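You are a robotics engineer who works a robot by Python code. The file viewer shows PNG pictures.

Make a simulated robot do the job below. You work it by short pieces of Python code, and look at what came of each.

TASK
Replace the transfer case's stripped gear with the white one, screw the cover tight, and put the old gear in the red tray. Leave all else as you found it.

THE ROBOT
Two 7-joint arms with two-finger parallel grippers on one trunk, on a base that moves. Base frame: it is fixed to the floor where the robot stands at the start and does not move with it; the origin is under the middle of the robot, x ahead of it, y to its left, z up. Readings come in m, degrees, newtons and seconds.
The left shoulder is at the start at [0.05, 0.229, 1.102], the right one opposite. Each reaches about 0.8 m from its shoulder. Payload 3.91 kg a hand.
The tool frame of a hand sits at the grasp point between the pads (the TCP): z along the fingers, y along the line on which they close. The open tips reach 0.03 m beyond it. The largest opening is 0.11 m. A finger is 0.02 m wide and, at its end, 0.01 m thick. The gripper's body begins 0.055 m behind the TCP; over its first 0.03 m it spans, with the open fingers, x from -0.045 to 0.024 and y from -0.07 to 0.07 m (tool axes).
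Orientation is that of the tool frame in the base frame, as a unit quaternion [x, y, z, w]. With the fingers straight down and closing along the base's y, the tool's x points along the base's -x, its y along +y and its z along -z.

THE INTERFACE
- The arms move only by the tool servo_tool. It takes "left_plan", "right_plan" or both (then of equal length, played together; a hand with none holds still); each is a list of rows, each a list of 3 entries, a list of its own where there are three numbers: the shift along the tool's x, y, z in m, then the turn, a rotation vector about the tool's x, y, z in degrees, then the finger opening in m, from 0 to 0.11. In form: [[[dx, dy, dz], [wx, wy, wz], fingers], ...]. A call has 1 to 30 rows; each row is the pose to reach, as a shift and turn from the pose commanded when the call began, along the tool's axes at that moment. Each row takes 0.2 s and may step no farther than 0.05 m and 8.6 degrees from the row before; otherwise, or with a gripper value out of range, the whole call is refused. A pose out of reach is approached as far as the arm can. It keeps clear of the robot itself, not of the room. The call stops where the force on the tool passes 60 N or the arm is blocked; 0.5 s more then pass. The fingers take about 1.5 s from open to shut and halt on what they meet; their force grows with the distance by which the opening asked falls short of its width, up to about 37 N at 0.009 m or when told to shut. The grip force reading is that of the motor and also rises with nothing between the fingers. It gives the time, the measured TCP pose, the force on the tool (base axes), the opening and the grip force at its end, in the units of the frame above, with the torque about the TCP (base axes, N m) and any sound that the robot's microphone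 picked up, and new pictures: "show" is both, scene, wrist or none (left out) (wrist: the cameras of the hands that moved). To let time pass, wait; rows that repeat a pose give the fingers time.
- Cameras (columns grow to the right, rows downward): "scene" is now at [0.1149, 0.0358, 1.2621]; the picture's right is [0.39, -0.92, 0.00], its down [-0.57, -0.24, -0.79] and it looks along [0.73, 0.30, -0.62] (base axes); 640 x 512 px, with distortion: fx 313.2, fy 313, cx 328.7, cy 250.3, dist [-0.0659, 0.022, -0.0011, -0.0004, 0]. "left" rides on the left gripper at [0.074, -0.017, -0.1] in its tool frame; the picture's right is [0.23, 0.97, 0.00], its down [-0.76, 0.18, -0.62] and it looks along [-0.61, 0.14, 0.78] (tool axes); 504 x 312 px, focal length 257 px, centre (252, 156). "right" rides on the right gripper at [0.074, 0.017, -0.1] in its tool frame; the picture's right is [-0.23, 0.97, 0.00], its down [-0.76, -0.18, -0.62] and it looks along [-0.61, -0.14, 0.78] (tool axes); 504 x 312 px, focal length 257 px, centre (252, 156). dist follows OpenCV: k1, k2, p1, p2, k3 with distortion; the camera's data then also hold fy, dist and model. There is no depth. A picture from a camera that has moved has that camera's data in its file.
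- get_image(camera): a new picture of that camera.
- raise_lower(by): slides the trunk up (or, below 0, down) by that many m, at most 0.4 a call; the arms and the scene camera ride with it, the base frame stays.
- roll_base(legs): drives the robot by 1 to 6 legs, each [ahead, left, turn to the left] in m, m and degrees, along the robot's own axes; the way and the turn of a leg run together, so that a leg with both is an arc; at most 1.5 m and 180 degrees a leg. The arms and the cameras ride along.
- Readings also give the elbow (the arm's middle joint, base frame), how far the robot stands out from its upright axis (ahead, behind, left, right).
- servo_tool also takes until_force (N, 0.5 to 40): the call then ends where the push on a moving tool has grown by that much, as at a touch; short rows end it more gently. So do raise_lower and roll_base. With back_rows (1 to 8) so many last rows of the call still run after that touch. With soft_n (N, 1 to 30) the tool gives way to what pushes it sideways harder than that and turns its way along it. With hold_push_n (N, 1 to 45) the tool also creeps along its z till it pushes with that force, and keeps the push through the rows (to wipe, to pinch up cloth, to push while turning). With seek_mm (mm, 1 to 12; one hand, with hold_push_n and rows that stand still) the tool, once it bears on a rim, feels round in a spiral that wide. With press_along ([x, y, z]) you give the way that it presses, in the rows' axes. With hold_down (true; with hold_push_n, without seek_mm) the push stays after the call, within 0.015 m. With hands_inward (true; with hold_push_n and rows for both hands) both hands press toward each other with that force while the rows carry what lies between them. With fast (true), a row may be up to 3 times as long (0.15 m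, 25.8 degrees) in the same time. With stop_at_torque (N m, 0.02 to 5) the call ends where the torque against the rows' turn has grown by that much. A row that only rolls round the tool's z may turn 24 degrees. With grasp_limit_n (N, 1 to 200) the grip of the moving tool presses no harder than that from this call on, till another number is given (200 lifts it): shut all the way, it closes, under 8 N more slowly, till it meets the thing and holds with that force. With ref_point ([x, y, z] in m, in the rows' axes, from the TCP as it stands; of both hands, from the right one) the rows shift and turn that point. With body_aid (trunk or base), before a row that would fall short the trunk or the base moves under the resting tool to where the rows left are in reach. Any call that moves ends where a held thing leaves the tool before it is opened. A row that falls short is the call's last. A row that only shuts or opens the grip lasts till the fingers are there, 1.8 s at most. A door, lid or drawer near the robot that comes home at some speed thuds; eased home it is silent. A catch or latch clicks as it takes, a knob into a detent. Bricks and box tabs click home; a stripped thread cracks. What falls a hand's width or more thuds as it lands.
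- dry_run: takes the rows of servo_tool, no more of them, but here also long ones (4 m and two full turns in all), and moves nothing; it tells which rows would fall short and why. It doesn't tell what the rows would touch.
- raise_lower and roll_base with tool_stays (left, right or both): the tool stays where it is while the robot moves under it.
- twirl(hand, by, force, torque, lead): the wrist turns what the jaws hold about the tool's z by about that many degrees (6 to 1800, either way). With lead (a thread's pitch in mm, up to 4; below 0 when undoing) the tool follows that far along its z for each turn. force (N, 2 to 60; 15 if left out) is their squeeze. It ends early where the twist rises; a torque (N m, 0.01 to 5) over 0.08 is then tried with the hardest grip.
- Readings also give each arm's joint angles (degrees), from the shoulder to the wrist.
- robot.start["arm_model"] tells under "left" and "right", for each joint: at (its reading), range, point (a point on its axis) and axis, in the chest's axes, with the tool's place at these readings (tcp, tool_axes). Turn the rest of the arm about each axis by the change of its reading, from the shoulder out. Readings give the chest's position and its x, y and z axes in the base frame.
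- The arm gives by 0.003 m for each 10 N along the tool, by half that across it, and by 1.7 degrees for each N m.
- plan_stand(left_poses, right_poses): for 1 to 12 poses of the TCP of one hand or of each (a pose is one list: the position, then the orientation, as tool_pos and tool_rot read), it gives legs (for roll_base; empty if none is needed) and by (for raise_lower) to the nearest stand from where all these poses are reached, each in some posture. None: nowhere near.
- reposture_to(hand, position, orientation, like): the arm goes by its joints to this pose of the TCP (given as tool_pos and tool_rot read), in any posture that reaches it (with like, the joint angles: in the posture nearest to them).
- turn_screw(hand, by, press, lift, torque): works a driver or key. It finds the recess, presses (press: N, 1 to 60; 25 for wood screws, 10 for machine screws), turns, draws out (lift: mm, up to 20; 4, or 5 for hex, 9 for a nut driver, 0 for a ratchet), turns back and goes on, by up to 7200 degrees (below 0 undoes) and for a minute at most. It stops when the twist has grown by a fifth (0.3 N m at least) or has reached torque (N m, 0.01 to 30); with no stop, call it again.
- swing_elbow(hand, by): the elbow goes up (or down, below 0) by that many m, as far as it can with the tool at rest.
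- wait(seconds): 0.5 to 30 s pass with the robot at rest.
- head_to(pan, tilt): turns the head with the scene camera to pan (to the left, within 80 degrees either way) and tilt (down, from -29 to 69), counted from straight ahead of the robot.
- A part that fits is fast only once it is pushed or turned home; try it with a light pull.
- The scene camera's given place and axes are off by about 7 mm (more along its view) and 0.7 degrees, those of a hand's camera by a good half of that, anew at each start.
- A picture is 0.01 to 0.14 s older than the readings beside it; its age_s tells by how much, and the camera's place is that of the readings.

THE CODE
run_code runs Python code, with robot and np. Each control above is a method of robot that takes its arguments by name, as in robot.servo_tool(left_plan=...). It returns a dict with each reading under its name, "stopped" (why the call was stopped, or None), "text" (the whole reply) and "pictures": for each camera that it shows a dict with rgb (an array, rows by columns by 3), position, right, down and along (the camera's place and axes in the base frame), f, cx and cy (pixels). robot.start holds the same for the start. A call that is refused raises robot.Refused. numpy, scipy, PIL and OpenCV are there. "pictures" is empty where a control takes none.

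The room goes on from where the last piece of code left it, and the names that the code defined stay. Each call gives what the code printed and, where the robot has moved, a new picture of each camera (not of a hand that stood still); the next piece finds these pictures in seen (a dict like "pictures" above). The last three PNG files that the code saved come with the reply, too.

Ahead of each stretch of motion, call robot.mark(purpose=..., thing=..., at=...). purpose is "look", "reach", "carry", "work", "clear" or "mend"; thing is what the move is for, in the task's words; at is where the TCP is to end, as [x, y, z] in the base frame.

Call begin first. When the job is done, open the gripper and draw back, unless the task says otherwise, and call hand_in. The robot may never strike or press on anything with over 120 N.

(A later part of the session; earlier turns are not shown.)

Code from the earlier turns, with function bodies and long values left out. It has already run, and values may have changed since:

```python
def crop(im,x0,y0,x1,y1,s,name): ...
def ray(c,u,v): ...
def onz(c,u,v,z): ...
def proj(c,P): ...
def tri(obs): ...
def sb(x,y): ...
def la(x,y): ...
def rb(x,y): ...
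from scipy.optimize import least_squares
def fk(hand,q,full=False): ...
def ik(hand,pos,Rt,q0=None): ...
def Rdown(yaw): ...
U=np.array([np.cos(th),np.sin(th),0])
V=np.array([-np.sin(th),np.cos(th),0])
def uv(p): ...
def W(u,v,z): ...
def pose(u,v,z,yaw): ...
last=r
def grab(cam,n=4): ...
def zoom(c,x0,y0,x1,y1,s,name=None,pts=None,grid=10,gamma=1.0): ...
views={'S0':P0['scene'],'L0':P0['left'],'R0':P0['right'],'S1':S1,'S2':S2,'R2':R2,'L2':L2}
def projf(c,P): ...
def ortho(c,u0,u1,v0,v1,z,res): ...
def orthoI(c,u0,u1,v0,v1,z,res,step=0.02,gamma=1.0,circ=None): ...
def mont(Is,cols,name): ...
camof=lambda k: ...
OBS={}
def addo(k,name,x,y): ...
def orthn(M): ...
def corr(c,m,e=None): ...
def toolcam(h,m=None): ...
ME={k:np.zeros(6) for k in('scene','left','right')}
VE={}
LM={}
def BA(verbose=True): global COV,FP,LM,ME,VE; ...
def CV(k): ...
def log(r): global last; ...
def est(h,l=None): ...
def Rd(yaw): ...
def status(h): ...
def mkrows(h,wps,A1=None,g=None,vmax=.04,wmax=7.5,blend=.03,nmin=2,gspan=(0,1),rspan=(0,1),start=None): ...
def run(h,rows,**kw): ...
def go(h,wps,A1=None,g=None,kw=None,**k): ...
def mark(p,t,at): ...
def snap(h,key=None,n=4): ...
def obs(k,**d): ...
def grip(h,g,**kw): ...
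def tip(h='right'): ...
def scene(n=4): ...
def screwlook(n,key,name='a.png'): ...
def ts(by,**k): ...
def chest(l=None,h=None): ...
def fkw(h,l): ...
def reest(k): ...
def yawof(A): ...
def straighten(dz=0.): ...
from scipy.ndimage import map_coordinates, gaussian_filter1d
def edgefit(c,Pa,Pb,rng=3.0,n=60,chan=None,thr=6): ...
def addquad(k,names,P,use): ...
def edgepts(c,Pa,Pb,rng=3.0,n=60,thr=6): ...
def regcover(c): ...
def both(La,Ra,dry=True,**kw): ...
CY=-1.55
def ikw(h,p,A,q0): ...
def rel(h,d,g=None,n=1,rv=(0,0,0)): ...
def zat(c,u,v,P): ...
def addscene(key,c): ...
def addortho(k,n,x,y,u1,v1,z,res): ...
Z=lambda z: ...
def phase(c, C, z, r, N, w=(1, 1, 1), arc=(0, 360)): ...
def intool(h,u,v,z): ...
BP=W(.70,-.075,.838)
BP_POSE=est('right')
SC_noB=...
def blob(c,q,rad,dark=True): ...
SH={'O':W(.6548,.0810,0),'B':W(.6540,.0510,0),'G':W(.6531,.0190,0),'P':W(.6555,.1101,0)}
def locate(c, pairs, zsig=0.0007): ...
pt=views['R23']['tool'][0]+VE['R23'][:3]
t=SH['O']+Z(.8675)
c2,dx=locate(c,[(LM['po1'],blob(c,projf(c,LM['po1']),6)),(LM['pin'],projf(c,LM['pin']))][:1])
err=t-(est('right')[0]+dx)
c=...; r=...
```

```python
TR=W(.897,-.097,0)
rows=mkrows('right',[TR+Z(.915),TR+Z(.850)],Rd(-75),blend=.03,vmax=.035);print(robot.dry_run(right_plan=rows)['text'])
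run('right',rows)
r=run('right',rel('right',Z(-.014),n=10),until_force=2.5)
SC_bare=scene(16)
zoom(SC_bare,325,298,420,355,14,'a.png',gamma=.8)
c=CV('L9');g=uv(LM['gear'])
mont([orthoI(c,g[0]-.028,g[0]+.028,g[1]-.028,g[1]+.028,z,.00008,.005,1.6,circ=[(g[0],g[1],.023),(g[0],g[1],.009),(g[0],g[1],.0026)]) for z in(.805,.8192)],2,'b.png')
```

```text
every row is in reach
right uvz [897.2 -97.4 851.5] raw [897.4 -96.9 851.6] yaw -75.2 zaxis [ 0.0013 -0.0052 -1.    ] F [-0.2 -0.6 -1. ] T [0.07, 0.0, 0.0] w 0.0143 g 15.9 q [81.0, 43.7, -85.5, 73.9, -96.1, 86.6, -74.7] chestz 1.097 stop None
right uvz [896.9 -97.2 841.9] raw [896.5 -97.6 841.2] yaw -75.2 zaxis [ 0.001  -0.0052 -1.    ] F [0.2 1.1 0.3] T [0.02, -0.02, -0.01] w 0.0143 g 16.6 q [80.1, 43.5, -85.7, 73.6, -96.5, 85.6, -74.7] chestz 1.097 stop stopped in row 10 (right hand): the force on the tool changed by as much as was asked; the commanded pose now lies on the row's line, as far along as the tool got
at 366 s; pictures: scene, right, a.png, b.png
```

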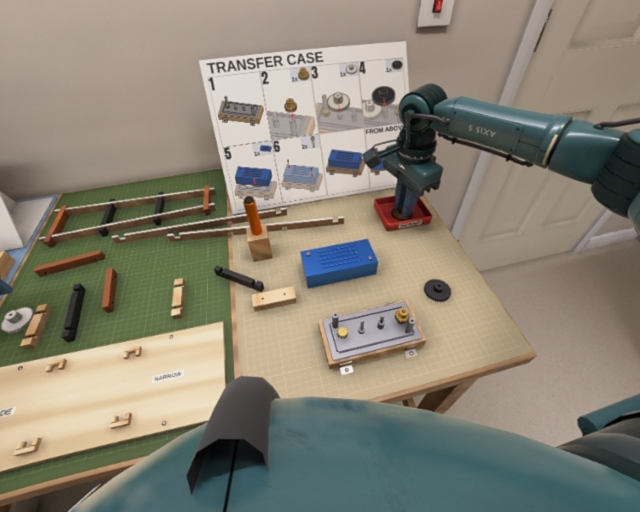

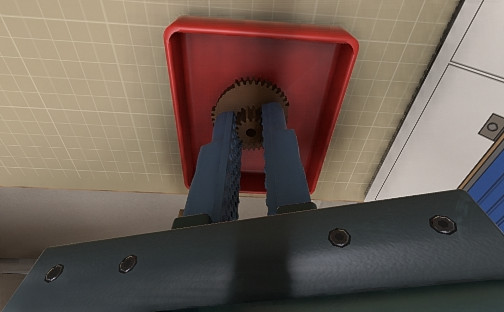

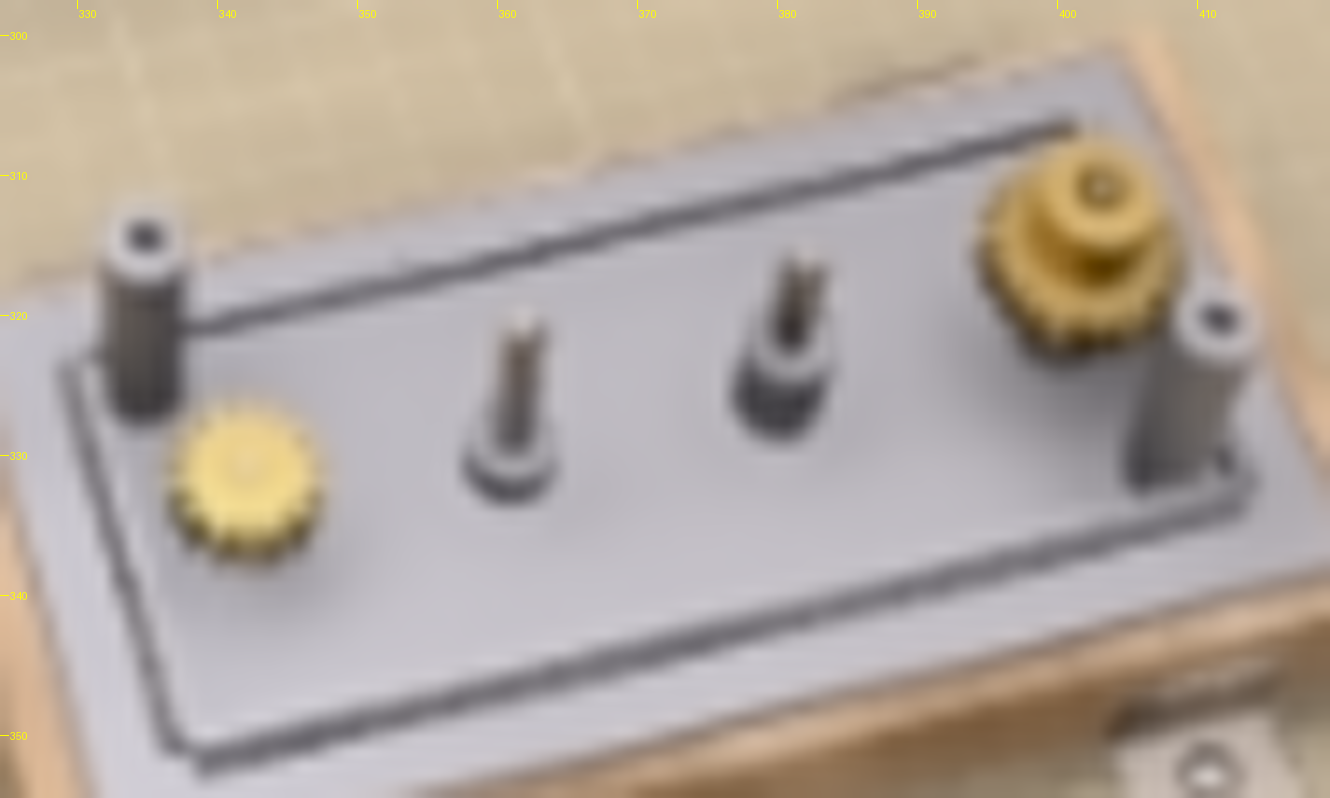

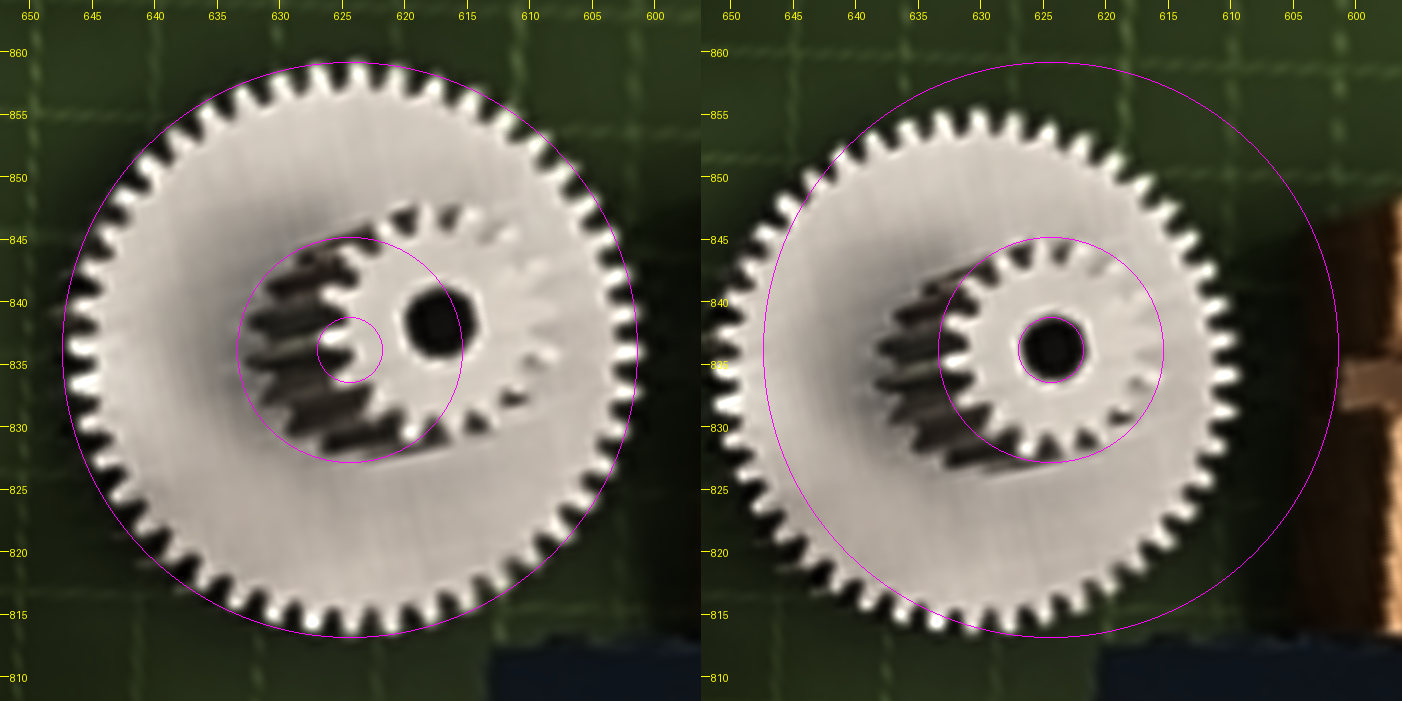

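```python
c=CV('L9')
pb=phase(c,LM['gear'],.805,.022,44)[0];ps=phase(c,LM['gear'],.8195,.008,16,arc=(0,180))[0]
cand=[(pb+k*360/44) for k in range(-6,6)];psi=min(cand,key=lambda a:abs((a-ps+11.25)%22.5-11.25));print(pb,ps,psi,(psi-ps+11.25)%22.5-11.25)
print('P',phase(CV('R23'),SH['P'],.8365,.0072,14,(1,1,-1)),phase(CV('R23'),SH['P'],.8355,.0072,14,(1,1,-1)),'Obig',phase(CV('R23'),SH['O'],.8342,.0217,44,(1,0,0),(10,70)))
d=(psi-CY+45)%90-45;yawW=-90+CY+d;print('pick yaw',yawW)
mark('clear','old gear',TR+Z(.90))
grip('right',.028)
c=snap('left','L10',6);c2,dx=locate(c,[(LM['gear'],blob(c,projf(c,LM['gear']),5.5))])
pl,Al=est('left');t=LM['gear'].copy();t[2]=.8385
mark('reach','white gear',t)
r=both(dict(wps=[t],A1=Rd(yawW),g=.028,vmax=.012,start=(pl+dx,Al),rspan=(0,.8)),dict(wps=[TR+Z(.895),W(.86,-.105,.90)],A1=Rd(-90+CY),blend=.015))
c=snap('left','L11',6);c2,dx=locate(c,[(LM['gear'],blob(c,projf(c,LM['gear']),6.5))])
err=t-(est('left')[0]+dx);print(uv(err))
zoom(c,200,60,320,180,7,'a.png',pts=[projf(toolcam('left'),np.array([0,0,.019]))])
```

```text
7.51 7.27 7.51 0.2400000000000002
P (11.79, 24.6) (11.34, 27.4) Obig (6.37, 18.6)
pick yaw -82.49
right uvz [896.8 -97.3 841.7] raw [896.5 -97.7 841.1] yaw -75.2 zaxis [ 0.0007 -0.0053 -1.    ] F [ 1.  -0.5  0.5] T [0.02, -0.02, 0.02] w 0.0284 g 0.0 q [80.1, 43.5, -85.7, 73.6, -96.5, 85.6, -74.7] chestz 1.097 stop None
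shift uvz mm [-0.09 -0.41  0.04] res [-0.    0.01]
4 every row is in reach
left uvz [836.5 624.7 839.6] raw [836.  624.8 839.3] yaw -82.5 zaxis [ 0.003  -0.0037 -1.    ] F [-0.9 -0.1  0.3] T [0.01, 0.01, 0.02] w 0.0277 g 0.0 q [78.9, 63.7, -86.4, 81.3, 86.2, -82.7, -64.8] chestz 1.097 stop None
right uvz [ 859.5 -104.7  899.4] raw [ 858.6 -104.5  900.1] yaw -91.3 zaxis [-0.0007 -0.0006 -1.    ] F [-0.2 -0.6 -0.1] T [0.02, 0.0, 0.0] w 0.0284 g 0.0 q [84.3, 51.1, -82.8, 86.1, -93.8, 92.5, -54.0] chestz 1.097 stop None
shift uvz mm [-0.41  0.19 -0.05] res [-0.01 -0.01]
[ 0.0001 -0.0005 -0.001 ]
at 368 s; pictures: scene, right, left, a.png
```

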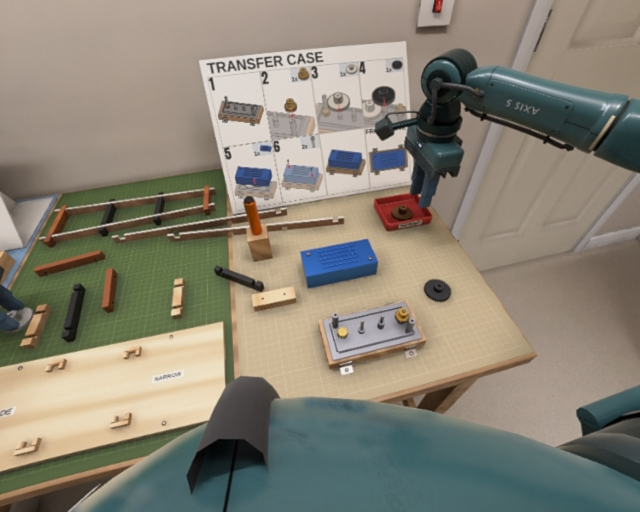

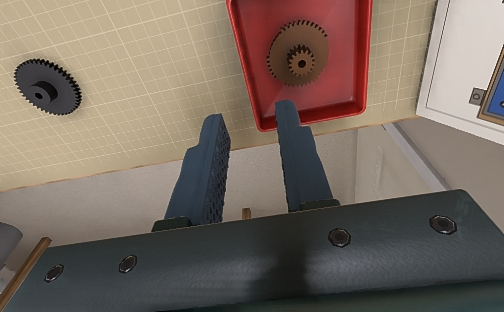

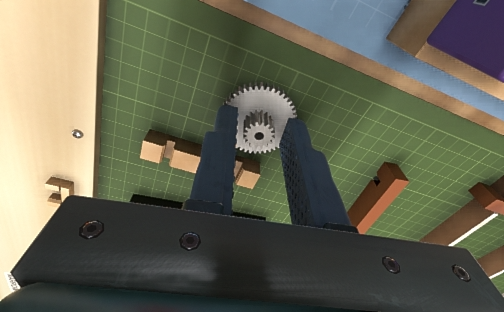

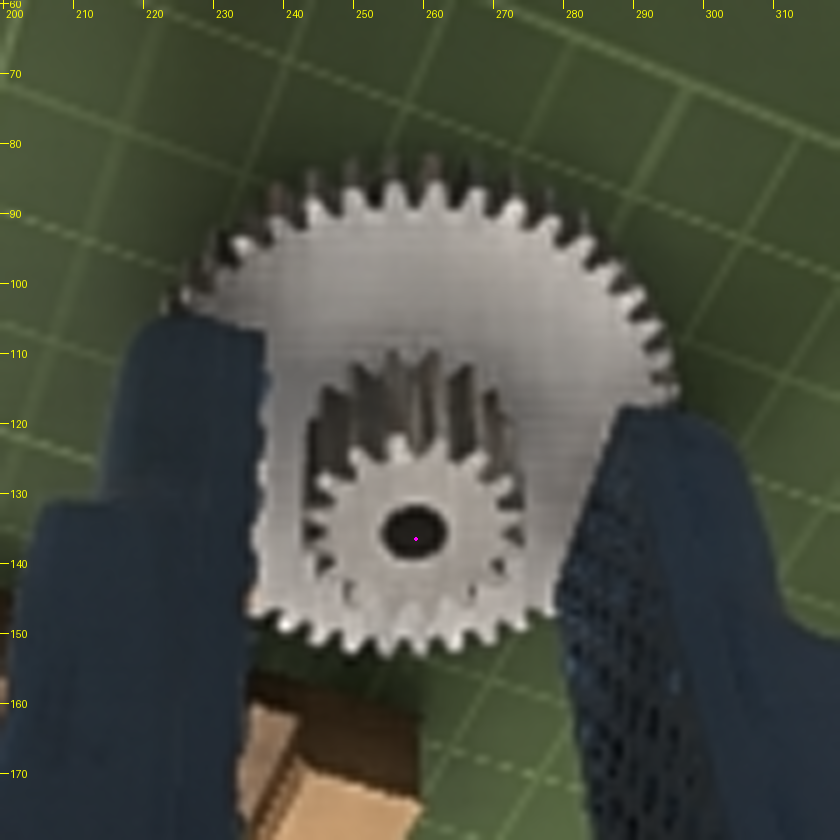

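```python
snap('right','R27',6)
rows=rel('left',err,.024);rows.append([rows[0][0],[0,0,0],0.])
run('left',rows,grasp_limit_n=22)
W_POSE=est('left');snap('left','L12',6)
if .012<last['left_width']<.019:
    t=SH['O']+Z(.8985);p0=W_POSE[0]
    mark('carry','white gear',SH['O']+Z(.8675))
    rows=mkrows('left',[[p0[0],p0[1],.925],SH['O']+Z(.925),t],Rd(-90+CY),blend=.045,vmax=.045);tx=robot.dry_run(left_plan=rows)['text'];print(tx,len(rows))
    if 'short' not in tx:
        run('left',rows)
        c=snap('left','L13',8)
        zoom(c,200,10,330,210,6,'a.png',pts=[projf(c,LM[n]) for n in('po1','pin','po2','shG','shB','brBL','brFL')])
        s=scene(8);zoom(s,315,285,425,360,10,'b.png',gamma=.8)
```

```text
left uvz [836.1 624.8 838. ] raw [837.  624.2 838.1] yaw -82.5 zaxis [ 0.0018 -0.0027 -1.    ] F [0.1 0.6 0. ] T [-0.02, -0.01, 0.03] w 0.0142 g 20.7 q [78.7, 63.7, -86.4, 81.3, 86.1, -82.6, -64.8] chestz 1.097 stop None
every row is in reach 24
left uvz [653.5  80.8 897. ] raw [653.8  80.6 897.6] yaw -91.7 zaxis [-0.0001  0.003  -1.    ] F [-0.3  0.4  0.1] T [-0.04, -0.01, -0.02] w 0.0142 g 20.4 q [86.3, -5.8, -88.7, 96.8, 86.6, -92.3, 10.8] chestz 1.0972 stop None
at 374 s; pictures: scene, left, a.png, b.png
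```

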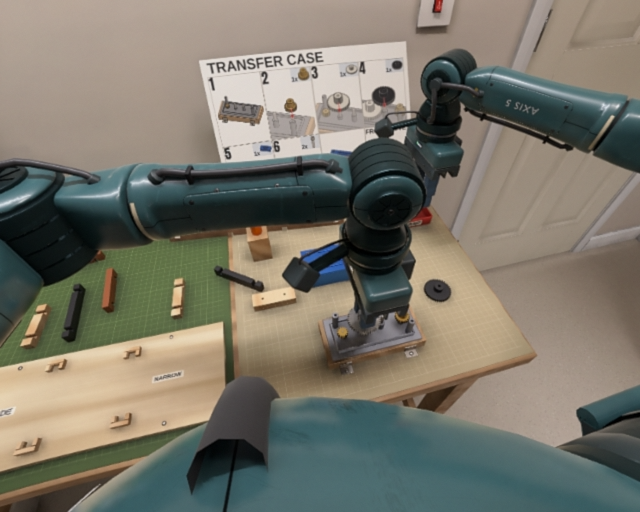

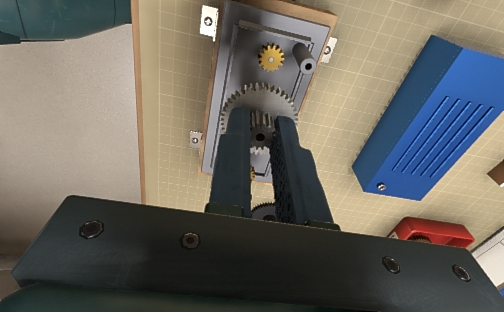

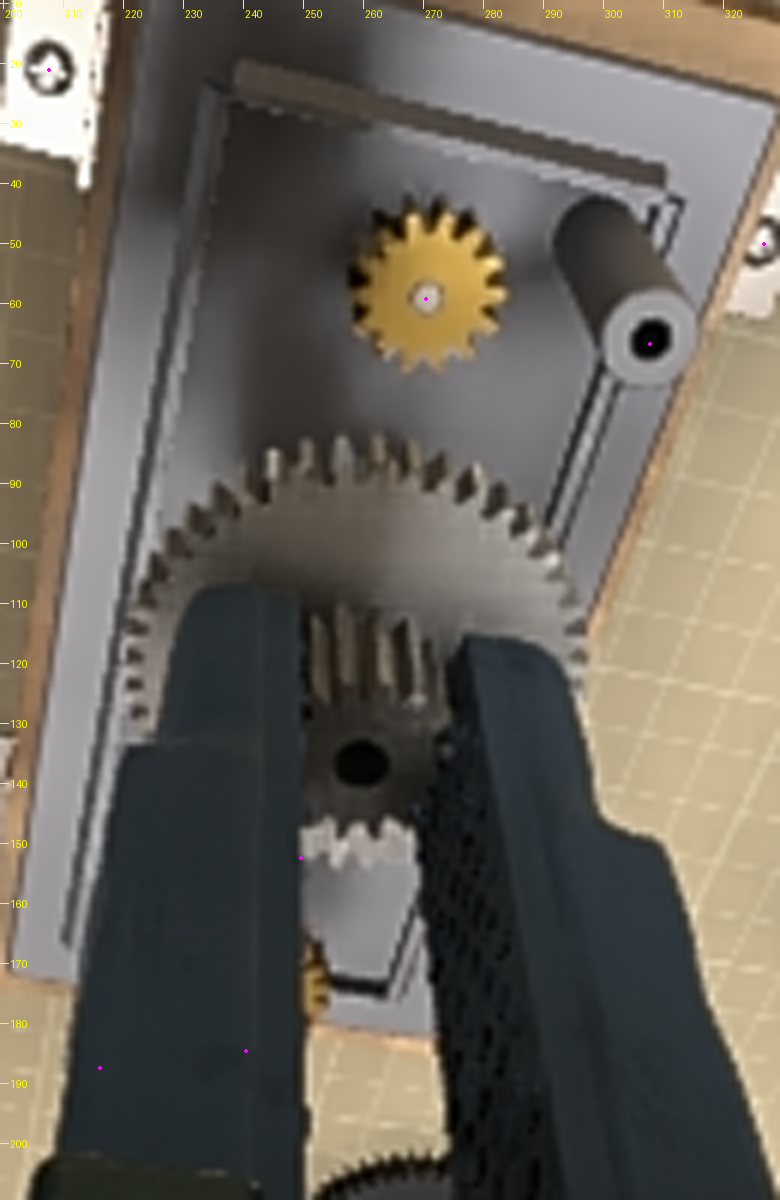

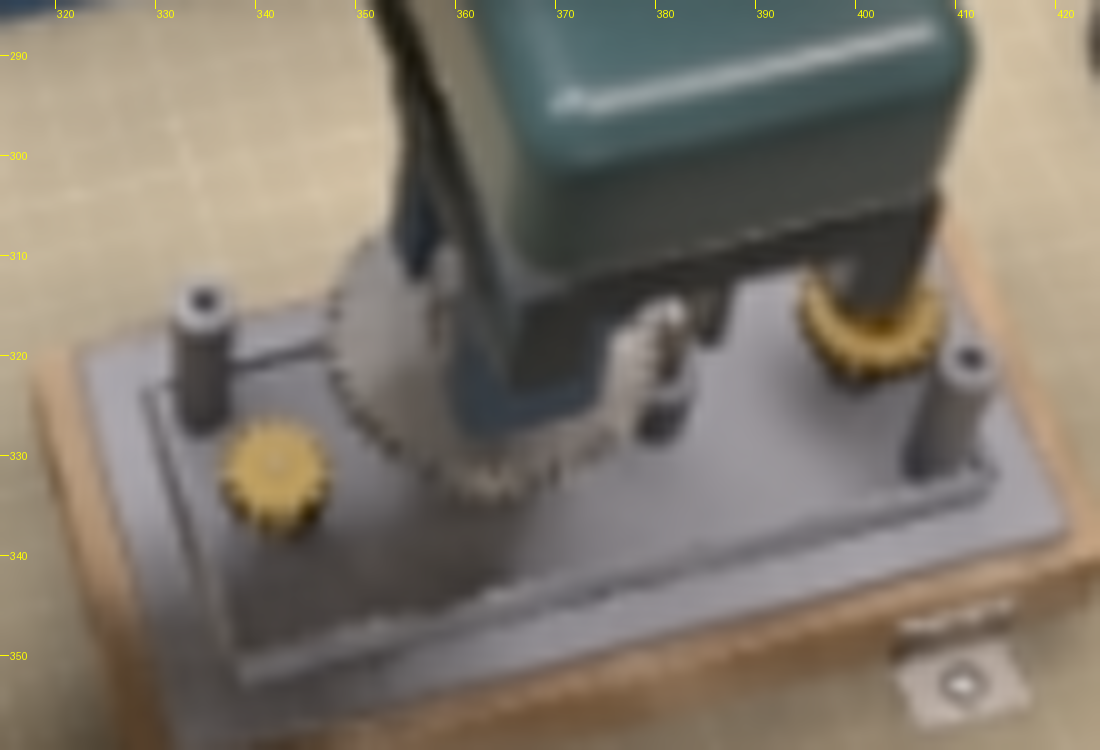

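```python
def caseloc(c,extra=()):
    pairs=[(LM['po1'],blob(c,projf(c,LM['po1']),5.5))]
    cb=dict(c);cb['rgb']=np.repeat((c['rgb'][...,2:3]-.6*c['rgb'][...,0:1]),3,2)
    pairs.append((LM['pin'],blob(cb,projf(c,LM['pin']),4.5,dark=False)))
    return locate(c,pairs+list(extra))
c=corr(views['L13'],ME['left']);c2,dx=caseloc(c,[(LM['brFL'],(207.5,20.9))])
qb=blob(c,(259.8,136.6),6.5);WB=intool('left',*qb,.0187);print('bore in tool',qb,WB)
pl,Al=est('left');bot=pl+dx+Al@(WB+[0,0,.0195]);print('bottom',uv(bot));err=SH['O']-bot;err[2]=0;print(uv(err))
print('phase',phase(c2,pl+dx+Al@(WB+[0,0,.0145]),(pl+dx)[2]-.0332,.022,44,arc=(40,140)))
rows=[[[float(x) for x in Al.T@(err+Z(-.002))],[0,0,0],0.]]+[[[float(x) for x in Al.T@(err+Z(-.002-.0015*k))],[0,0,0],0.] for k in range(1,11)]
r=run('left',rows,until_force=3)
c=snap('left','L14',6);c2,dx=caseloc(c);pl,Al=est('left');print('bottom',uv(pl+dx+Al@(WB+[0,0,.0195])),blob(c,qb,6.5))
zoom(c,200,10,330,180,6,'a.png',gamma=.8)
```

```text
shift uvz mm [-0.01 -0.24 -0.13] res [ 0.    0.3  -0.19 -0.22  0.2  -0.13]
bore in tool [259.8311 136.8083] [0.0001 0.0004 0.0187]
bottom [0.6539 0.0808 0.8587]
[0.0009 0.0002 0.    ]
phase (6.48, 52.2)
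left uvz [654.9  82.  880.7] raw [654.6  83.  880.2] yaw -91.6 zaxis [-0.0003  0.0047 -1.    ] F [-0.9  0.   0. ] T [-0.03, -0.01, 0.04] w 0.0142 g 20.1 q [85.2, -5.6, -90.9, 96.5, 85.3, -90.4, 10.5] chestz 1.0984 stop None
shift uvz mm [-0.2  -0.32 -0.35] res [-0.23  0.08  0.25 -0.11]
bottom [0.6551 0.0819 0.8422] [259.8135 136.8163]
at 377 s; pictures: scene, left, a.png
```

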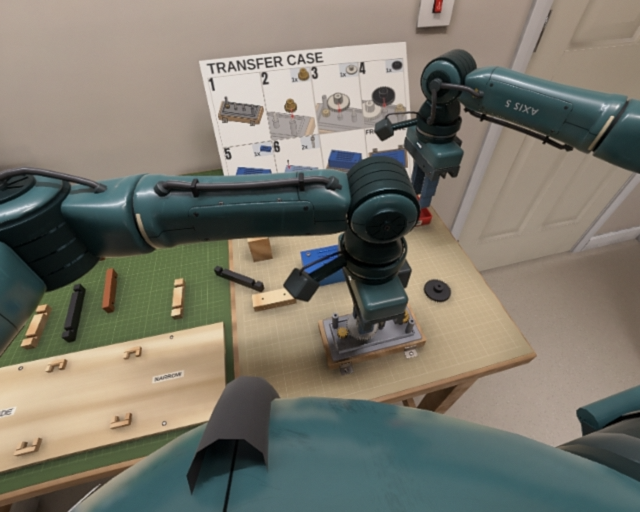

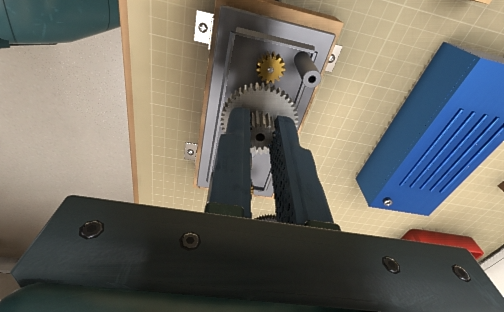

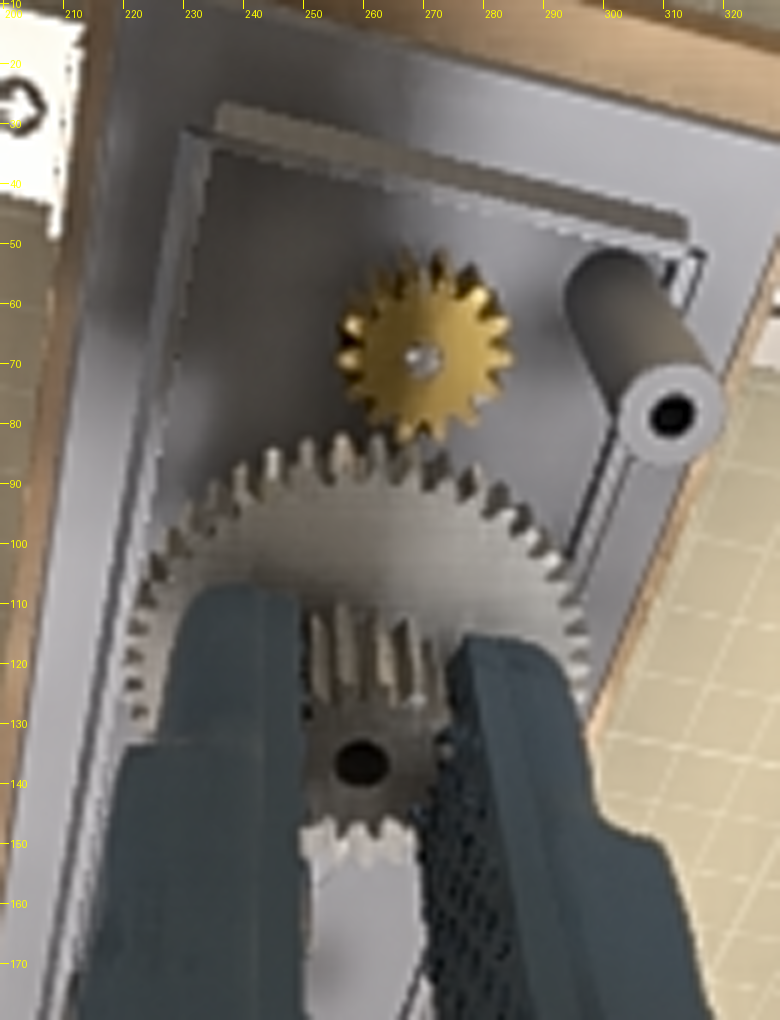

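```python
err=-V*.0005-U*.0002
rows=[[[float(x) for x in Al.T@(err+Z(-.0011*k))],[0,0,0],0.] for k in range(1,16)]
r=run('left',rows,until_force=3);print(r['text'].split('head pan, tilt')[1])
c=snap('left','L15',6);c2,dx=caseloc(c);pl,Al=est('left');print('bottom',uv(pl+dx+Al@(WB+[0,0,.0195])))
zoom(c,200,10,330,180,6,'a.png',gamma=.8,pts=[projf(c2,SH['O']+Z(.8527))])
```

```text
left uvz [654.7  81.8 874.7] raw [653.8  81.7 874.6] yaw -91.6 zaxis [ 0.0005  0.0043 -1.    ] F [ 0.2  0.1 -0.1] T [-0.01, 0.0, 0.03] w 0.0142 g 20.1 q [84.6, -5.6, -91.5, 96.4, 84.6, -89.9, 10.5] chestz 1.0983 stop stopped in row 7 (left hand): the force on the tool changed by as much as was asked; the commanded pose now lies on the row's line, as far along as the tool got
: [-15.0, 48.1]
stopped in row 7 (left hand): the force on the tool changed by as much as was asked; the commanded pose now lies on the row's line, as far along as the tool got
shift uvz mm [-0.02 -0.54 -0.59] res [-0.32  0.    0.36 -0.03]
bottom [0.6552 0.0815 0.8359]
at 378 s; pictures: scene, left, a.png
```

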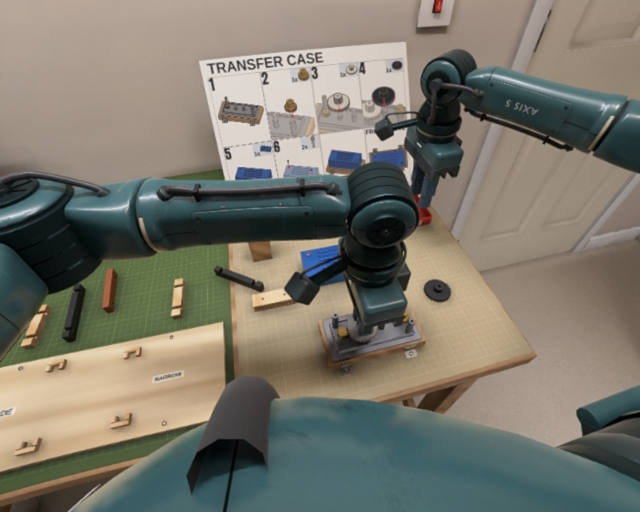

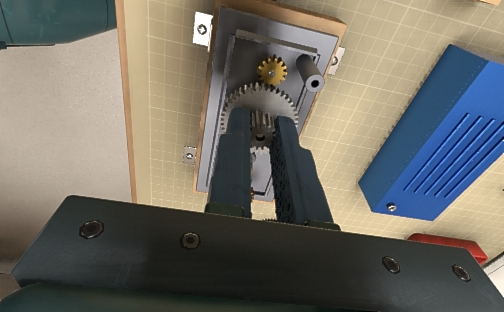

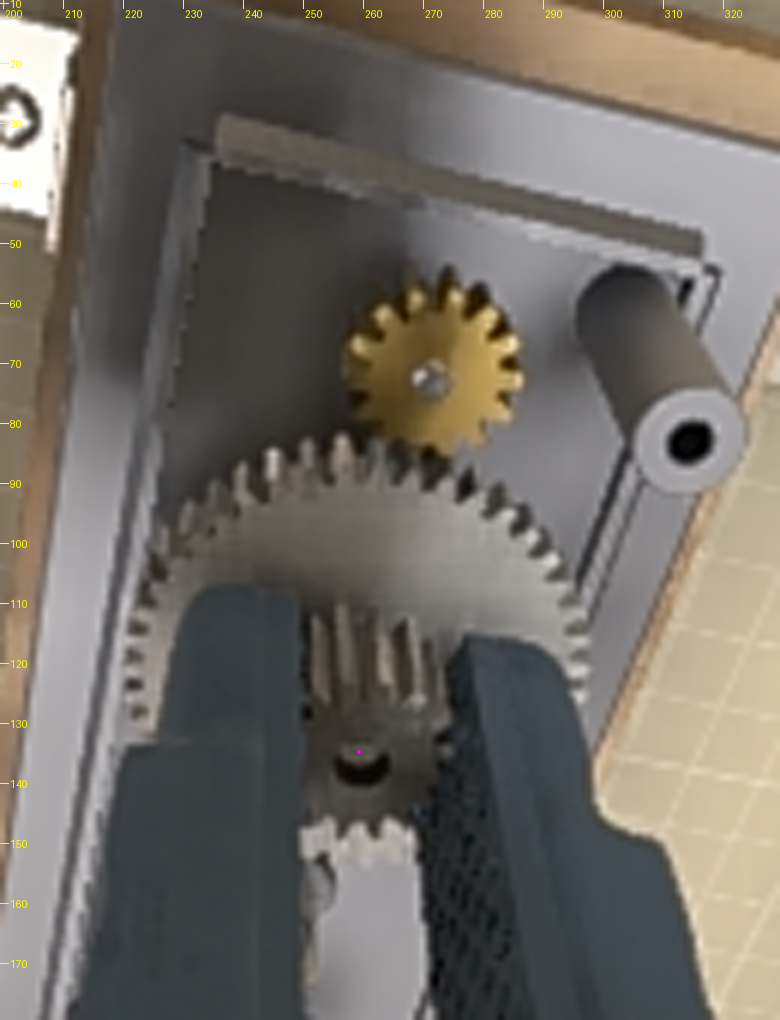

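```python
mark('work','white gear',SH['O']+Z(.8675))
rows=[[[0,0,0],[0,0,0],0.]]*2+[[[0,0,0],[0,0,-.6*k],0.] for k in range(1,17)]
r=run('left',rows,hold_push_n=4,stop_at_torque=0.2);print(r['text'].split('head pan, tilt')[1])
c=snap('left','L16',6);c2,dx=caseloc(c);pl,Al=est('left');print('bottom',uv(pl+dx+Al@(WB+[0,0,.0195])))
print('P',phase(c2,SH['P'],.836,.0072,14,(1,1,-1),(-30,210)),'W',phase(c2,pl+dx+Al@(WB+[0,0,.0145]),(pl+dx)[2]-.0332,.022,44,arc=(40,140)))
zoom(c,200,10,330,180,6,'a.png',gamma=.8,pts=[projf(c2,SH['O']+Z(.8527))])
```

```text
left uvz [654.5  81.9 868.8] raw [654.7  81.2 867.8] yaw -82.1 zaxis [ 0.0001  0.0026 -1.    ] F [-0.7  1.9  2.4] T [0.06, 0.01, -0.01] w 0.0142 g 20.2 q [83.6, -5.5, -91.7, 96.4, 83.6, -89.8, 19.9] chestz 1.0983 stop None
: [-15.0, 48.1]
shift uvz mm [-0.13 -0.53 -0.63] res [-0.31 -0.01  0.34 -0.02]
bottom [0.6548 0.0816 0.83  ]
P (9.66, 27.1) W (7.06, 45.4)
at 382 s; pictures: scene, left, a.png
```

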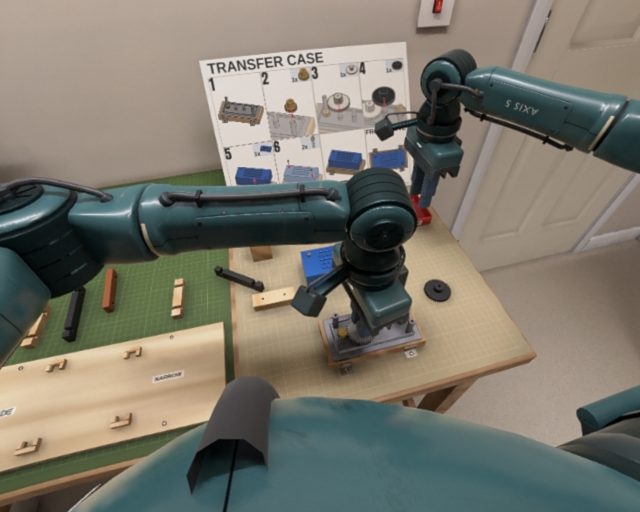

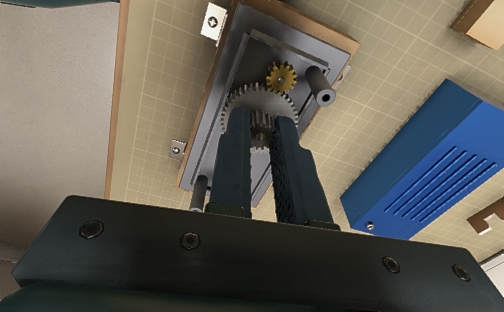

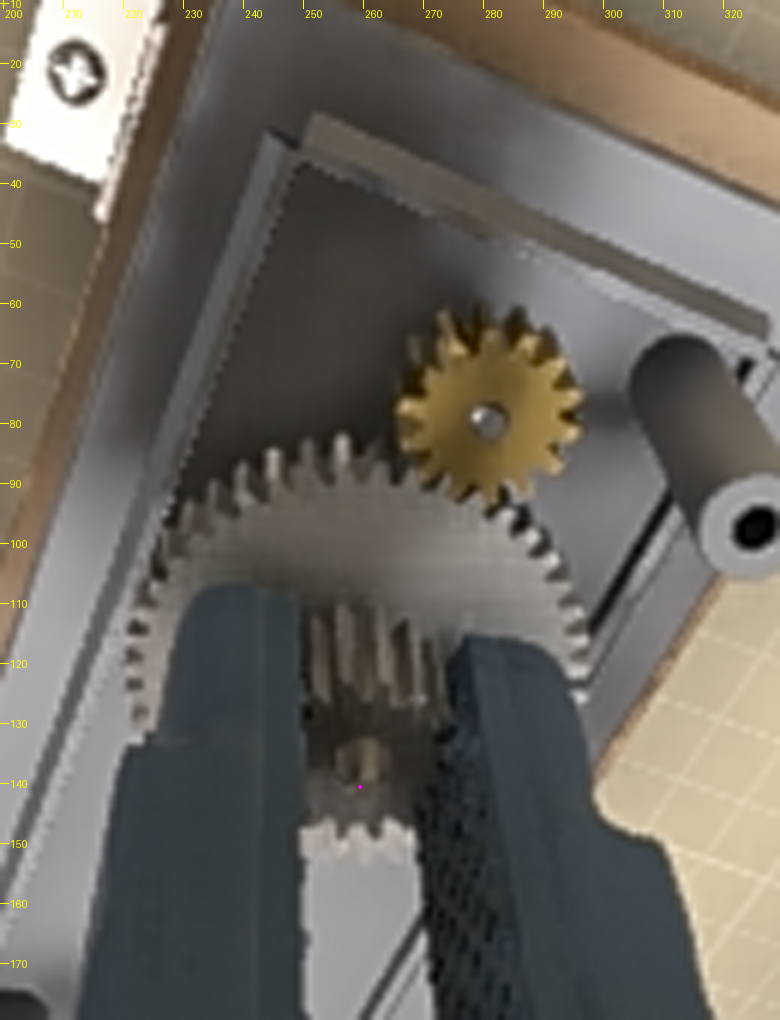

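```python
mark('clear','white gear',W(.75,.33,.95))
grip('left',.028)
c=snap('left','L17',8);I1=zoom(c,210,50,330,170,6,gamma=.8)
pl=est('left')[0];t=BP_POSE[0].copy();t[2]=.865
mark('reach','black gear',BP_POSE[0])
r=both(dict(wps=[pl+Z(.06),W(.75,.33,.95)],A1=Rd(-90+CY),g=.08,gspan=(.4,1),blend=.025,rspan=(.25,1)),dict(wps=[t+Z(.025),t],A1=Rd(-90+CY),blend=.02))
c=snap('right','R28',8);SC_W=scene(12)
mont([I1,zoom(c,195,60,315,180,6,gamma=.6)],2,'a.png')
mont([zoom(SC_W,325,298,420,355,10),zoom(SC_noB,325,298,420,355,10)],1,'b.png')
```

```text
left uvz [654.   80.4 867.5] raw [653.4  80.4 868. ] yaw -82.0 zaxis [-0.0004  0.0005 -1.    ] F [0.3 0.3 0.9] T [-0.03, -0.03, 0.01] w 0.0282 g 0.1 q [83.4, -5.7, -91.8, 96.2, 83.4, -89.6, 20.0] chestz 1.0983 stop None
13 every row is in reach
left uvz [750.  330.3 950.7] raw [749.8 330.4 951.1] yaw -91.3 zaxis [ 0.0025  0.0024 -1.    ] F [-1.4 -0.6  0.1] T [0.02, 0.02, 0.0] w 0.0796 g 0.1 q [88.4, 39.1, -80.1, 112.5, 92.1, -98.8, -17.9] chestz 1.0989 stop None
right uvz [700.6 -76.7 863.7] raw [701.5 -75.9 863.3] yaw -91.7 zaxis [-0.0007 -0.0006 -1.    ] F [-0.3  0.3  0. ] T [-0.03, 0.02, -0.01] w 0.0284 g 0.0 q [76.3, 69.6, -83.9, 125.6, -97.8, 87.3, -32.4] chestz 1.0989 stop None
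at 386 s; pictures: scene, right, left, a.png, b.png
```

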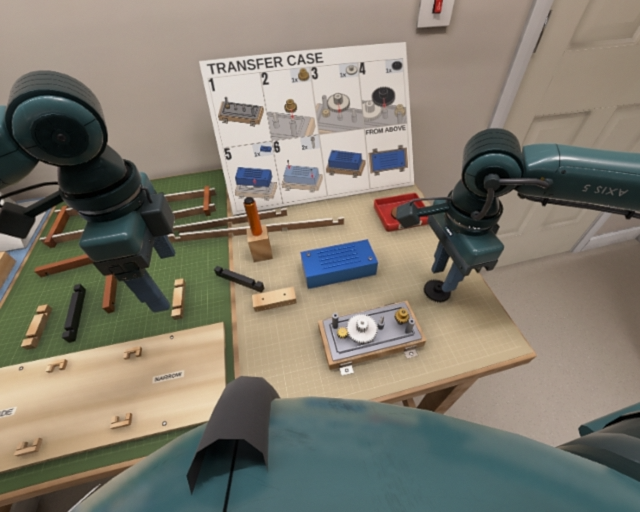

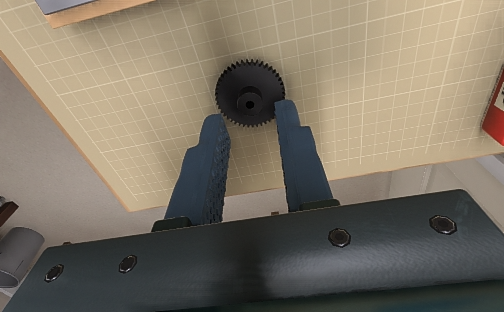

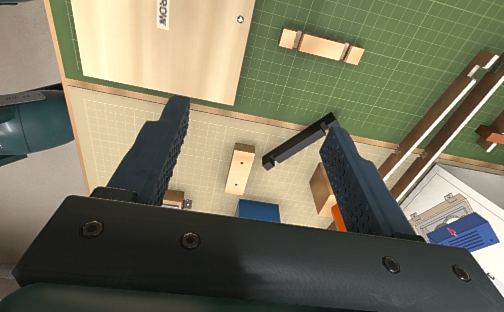

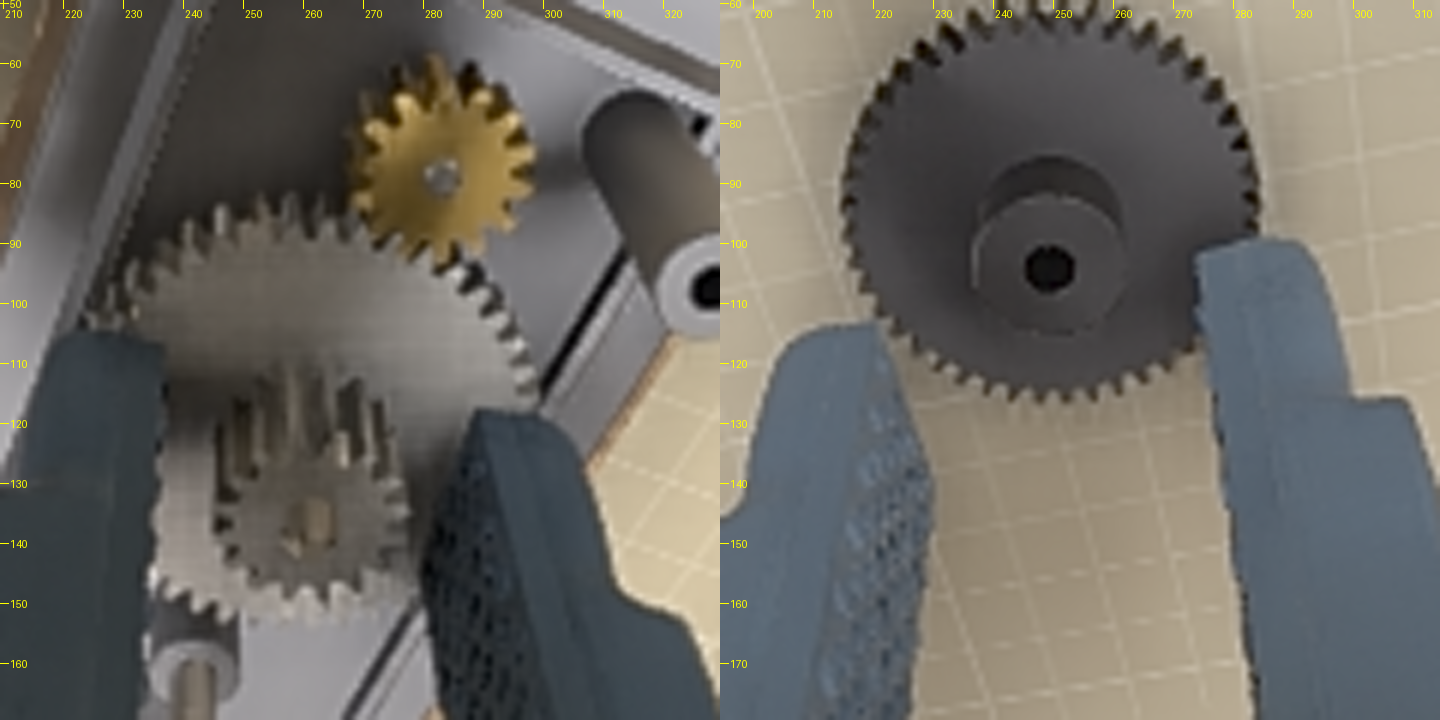

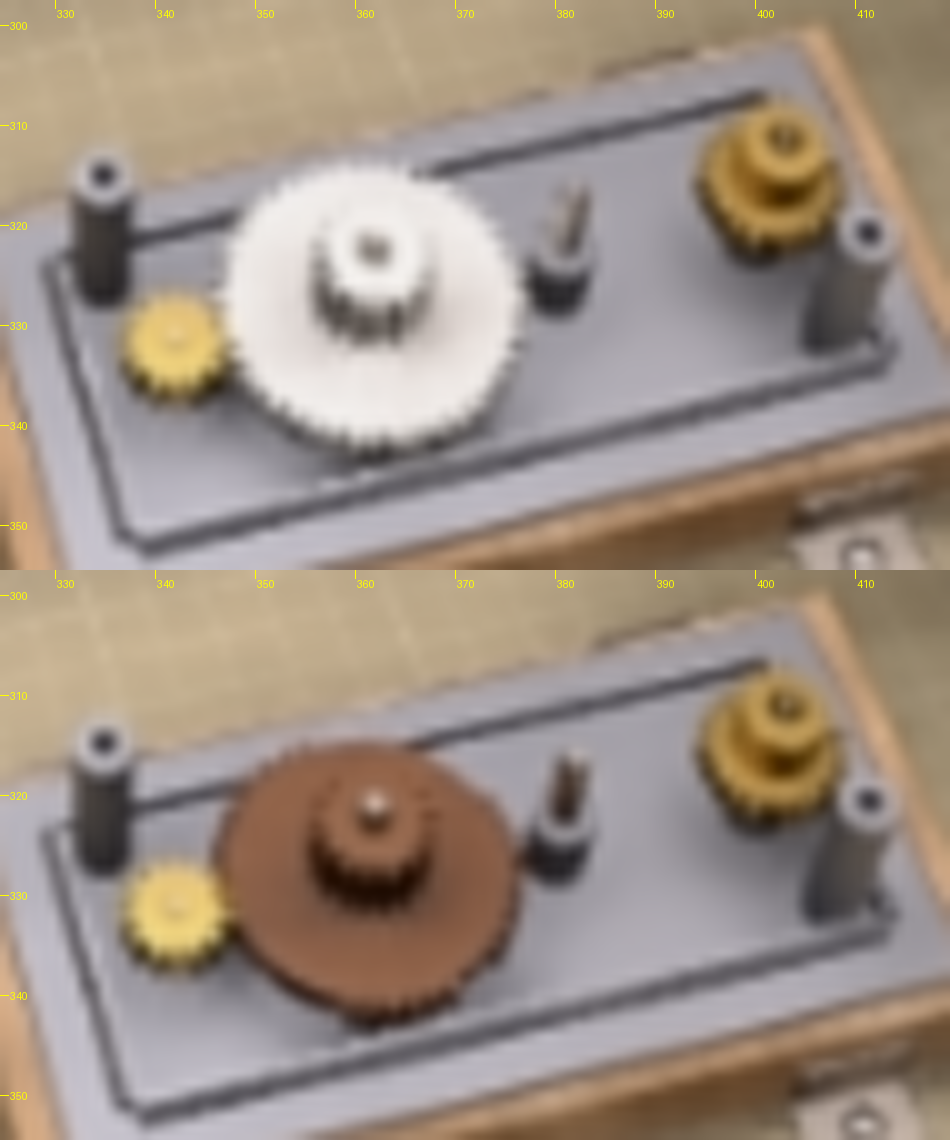

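```python
c=corr(views['R28'],ME['right']);q=blob(c,(249.4,104.2),6);gb=onz(c,*q,.8150);print(uv(gb))
t=gb.copy();t[2]=.8372
r=go('right',[t],Rd(-90+CY),.024,vmax=.012,kw=dict(until_force=5))
c=snap('right','R29',6);q=blob(c,projf(c,gb),6.5);e=intool('right',*q,est('right')[0][2]-.815);print(e)
if np.hypot(*e[:2])<.002:
    pr,Ar=est('right');err=Ar@np.array([e[0],e[1],0])+Z(.8372-pr[2])
    run('right',rel('right',err,0.),grasp_limit_n=22)
    BG_POSE=est('right')
    t=SH['B']+Z(.8975);p0=BG_POSE[0]
    mark('carry','black gear',SH['B']+Z(.8747))
    go('right',[[p0[0],p0[1],.914],SH['B']+Z(.914),t],Rd(-90+CY),blend=.022,vmax=.028)
    c=snap('right','R30',8)
    mont([zoom(c,190,0,330,180,6,gamma=.9,pts=[projf(c,LM[n]) for n in('po1','pin','po2','shO','brBR','brFR')]),zoom(views['R20'],190,0,330,180,6,gamma=.9)],2,'a.png')
```

```text
[ 0.7003 -0.0754  0.815 ]
right uvz [700.8 -74.7 837.9] raw [700.7 -75.3 837.4] yaw -91.2 zaxis [ 0.0019 -0.001  -1.    ] F [-1.  -0.8 -0.6] T [0.02, -0.03, 0.01] w 0.0252 g 0.1 q [73.2, 68.7, -85.6, 124.7, -101.6, 84.2, -32.5] chestz 1.0989 stop None
[-0.001  -0.0003  0.0229]
right uvz [701.3 -75.6 837.6] raw [700.9 -76.2 837.3] yaw -91.2 zaxis [ 0.0013  0.0008 -1.    ] F [ 0.1 -1.1  1. ] T [0.01, 0.0, 0.02] w 0.0149 g 21.9 q [73.1, 68.8, -85.5, 124.5, -101.5, 84.1, -32.8] chestz 1.0989 stop None
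right uvz [654.5  50.4 898.7] raw [653.8  50.  898.4] yaw -91.8 zaxis [ 0.0042 -0.0008 -1.    ] F [-0.6  0.5  0. ] T [-0.01, -0.02, -0.01] w 0.0149 g 22.2 q [83.1, 48.0, -84.5, 134.5, -93.3, 93.5, -2.1] chestz 1.0962 stop None
at 391 s; pictures: scene, right, a.png
```

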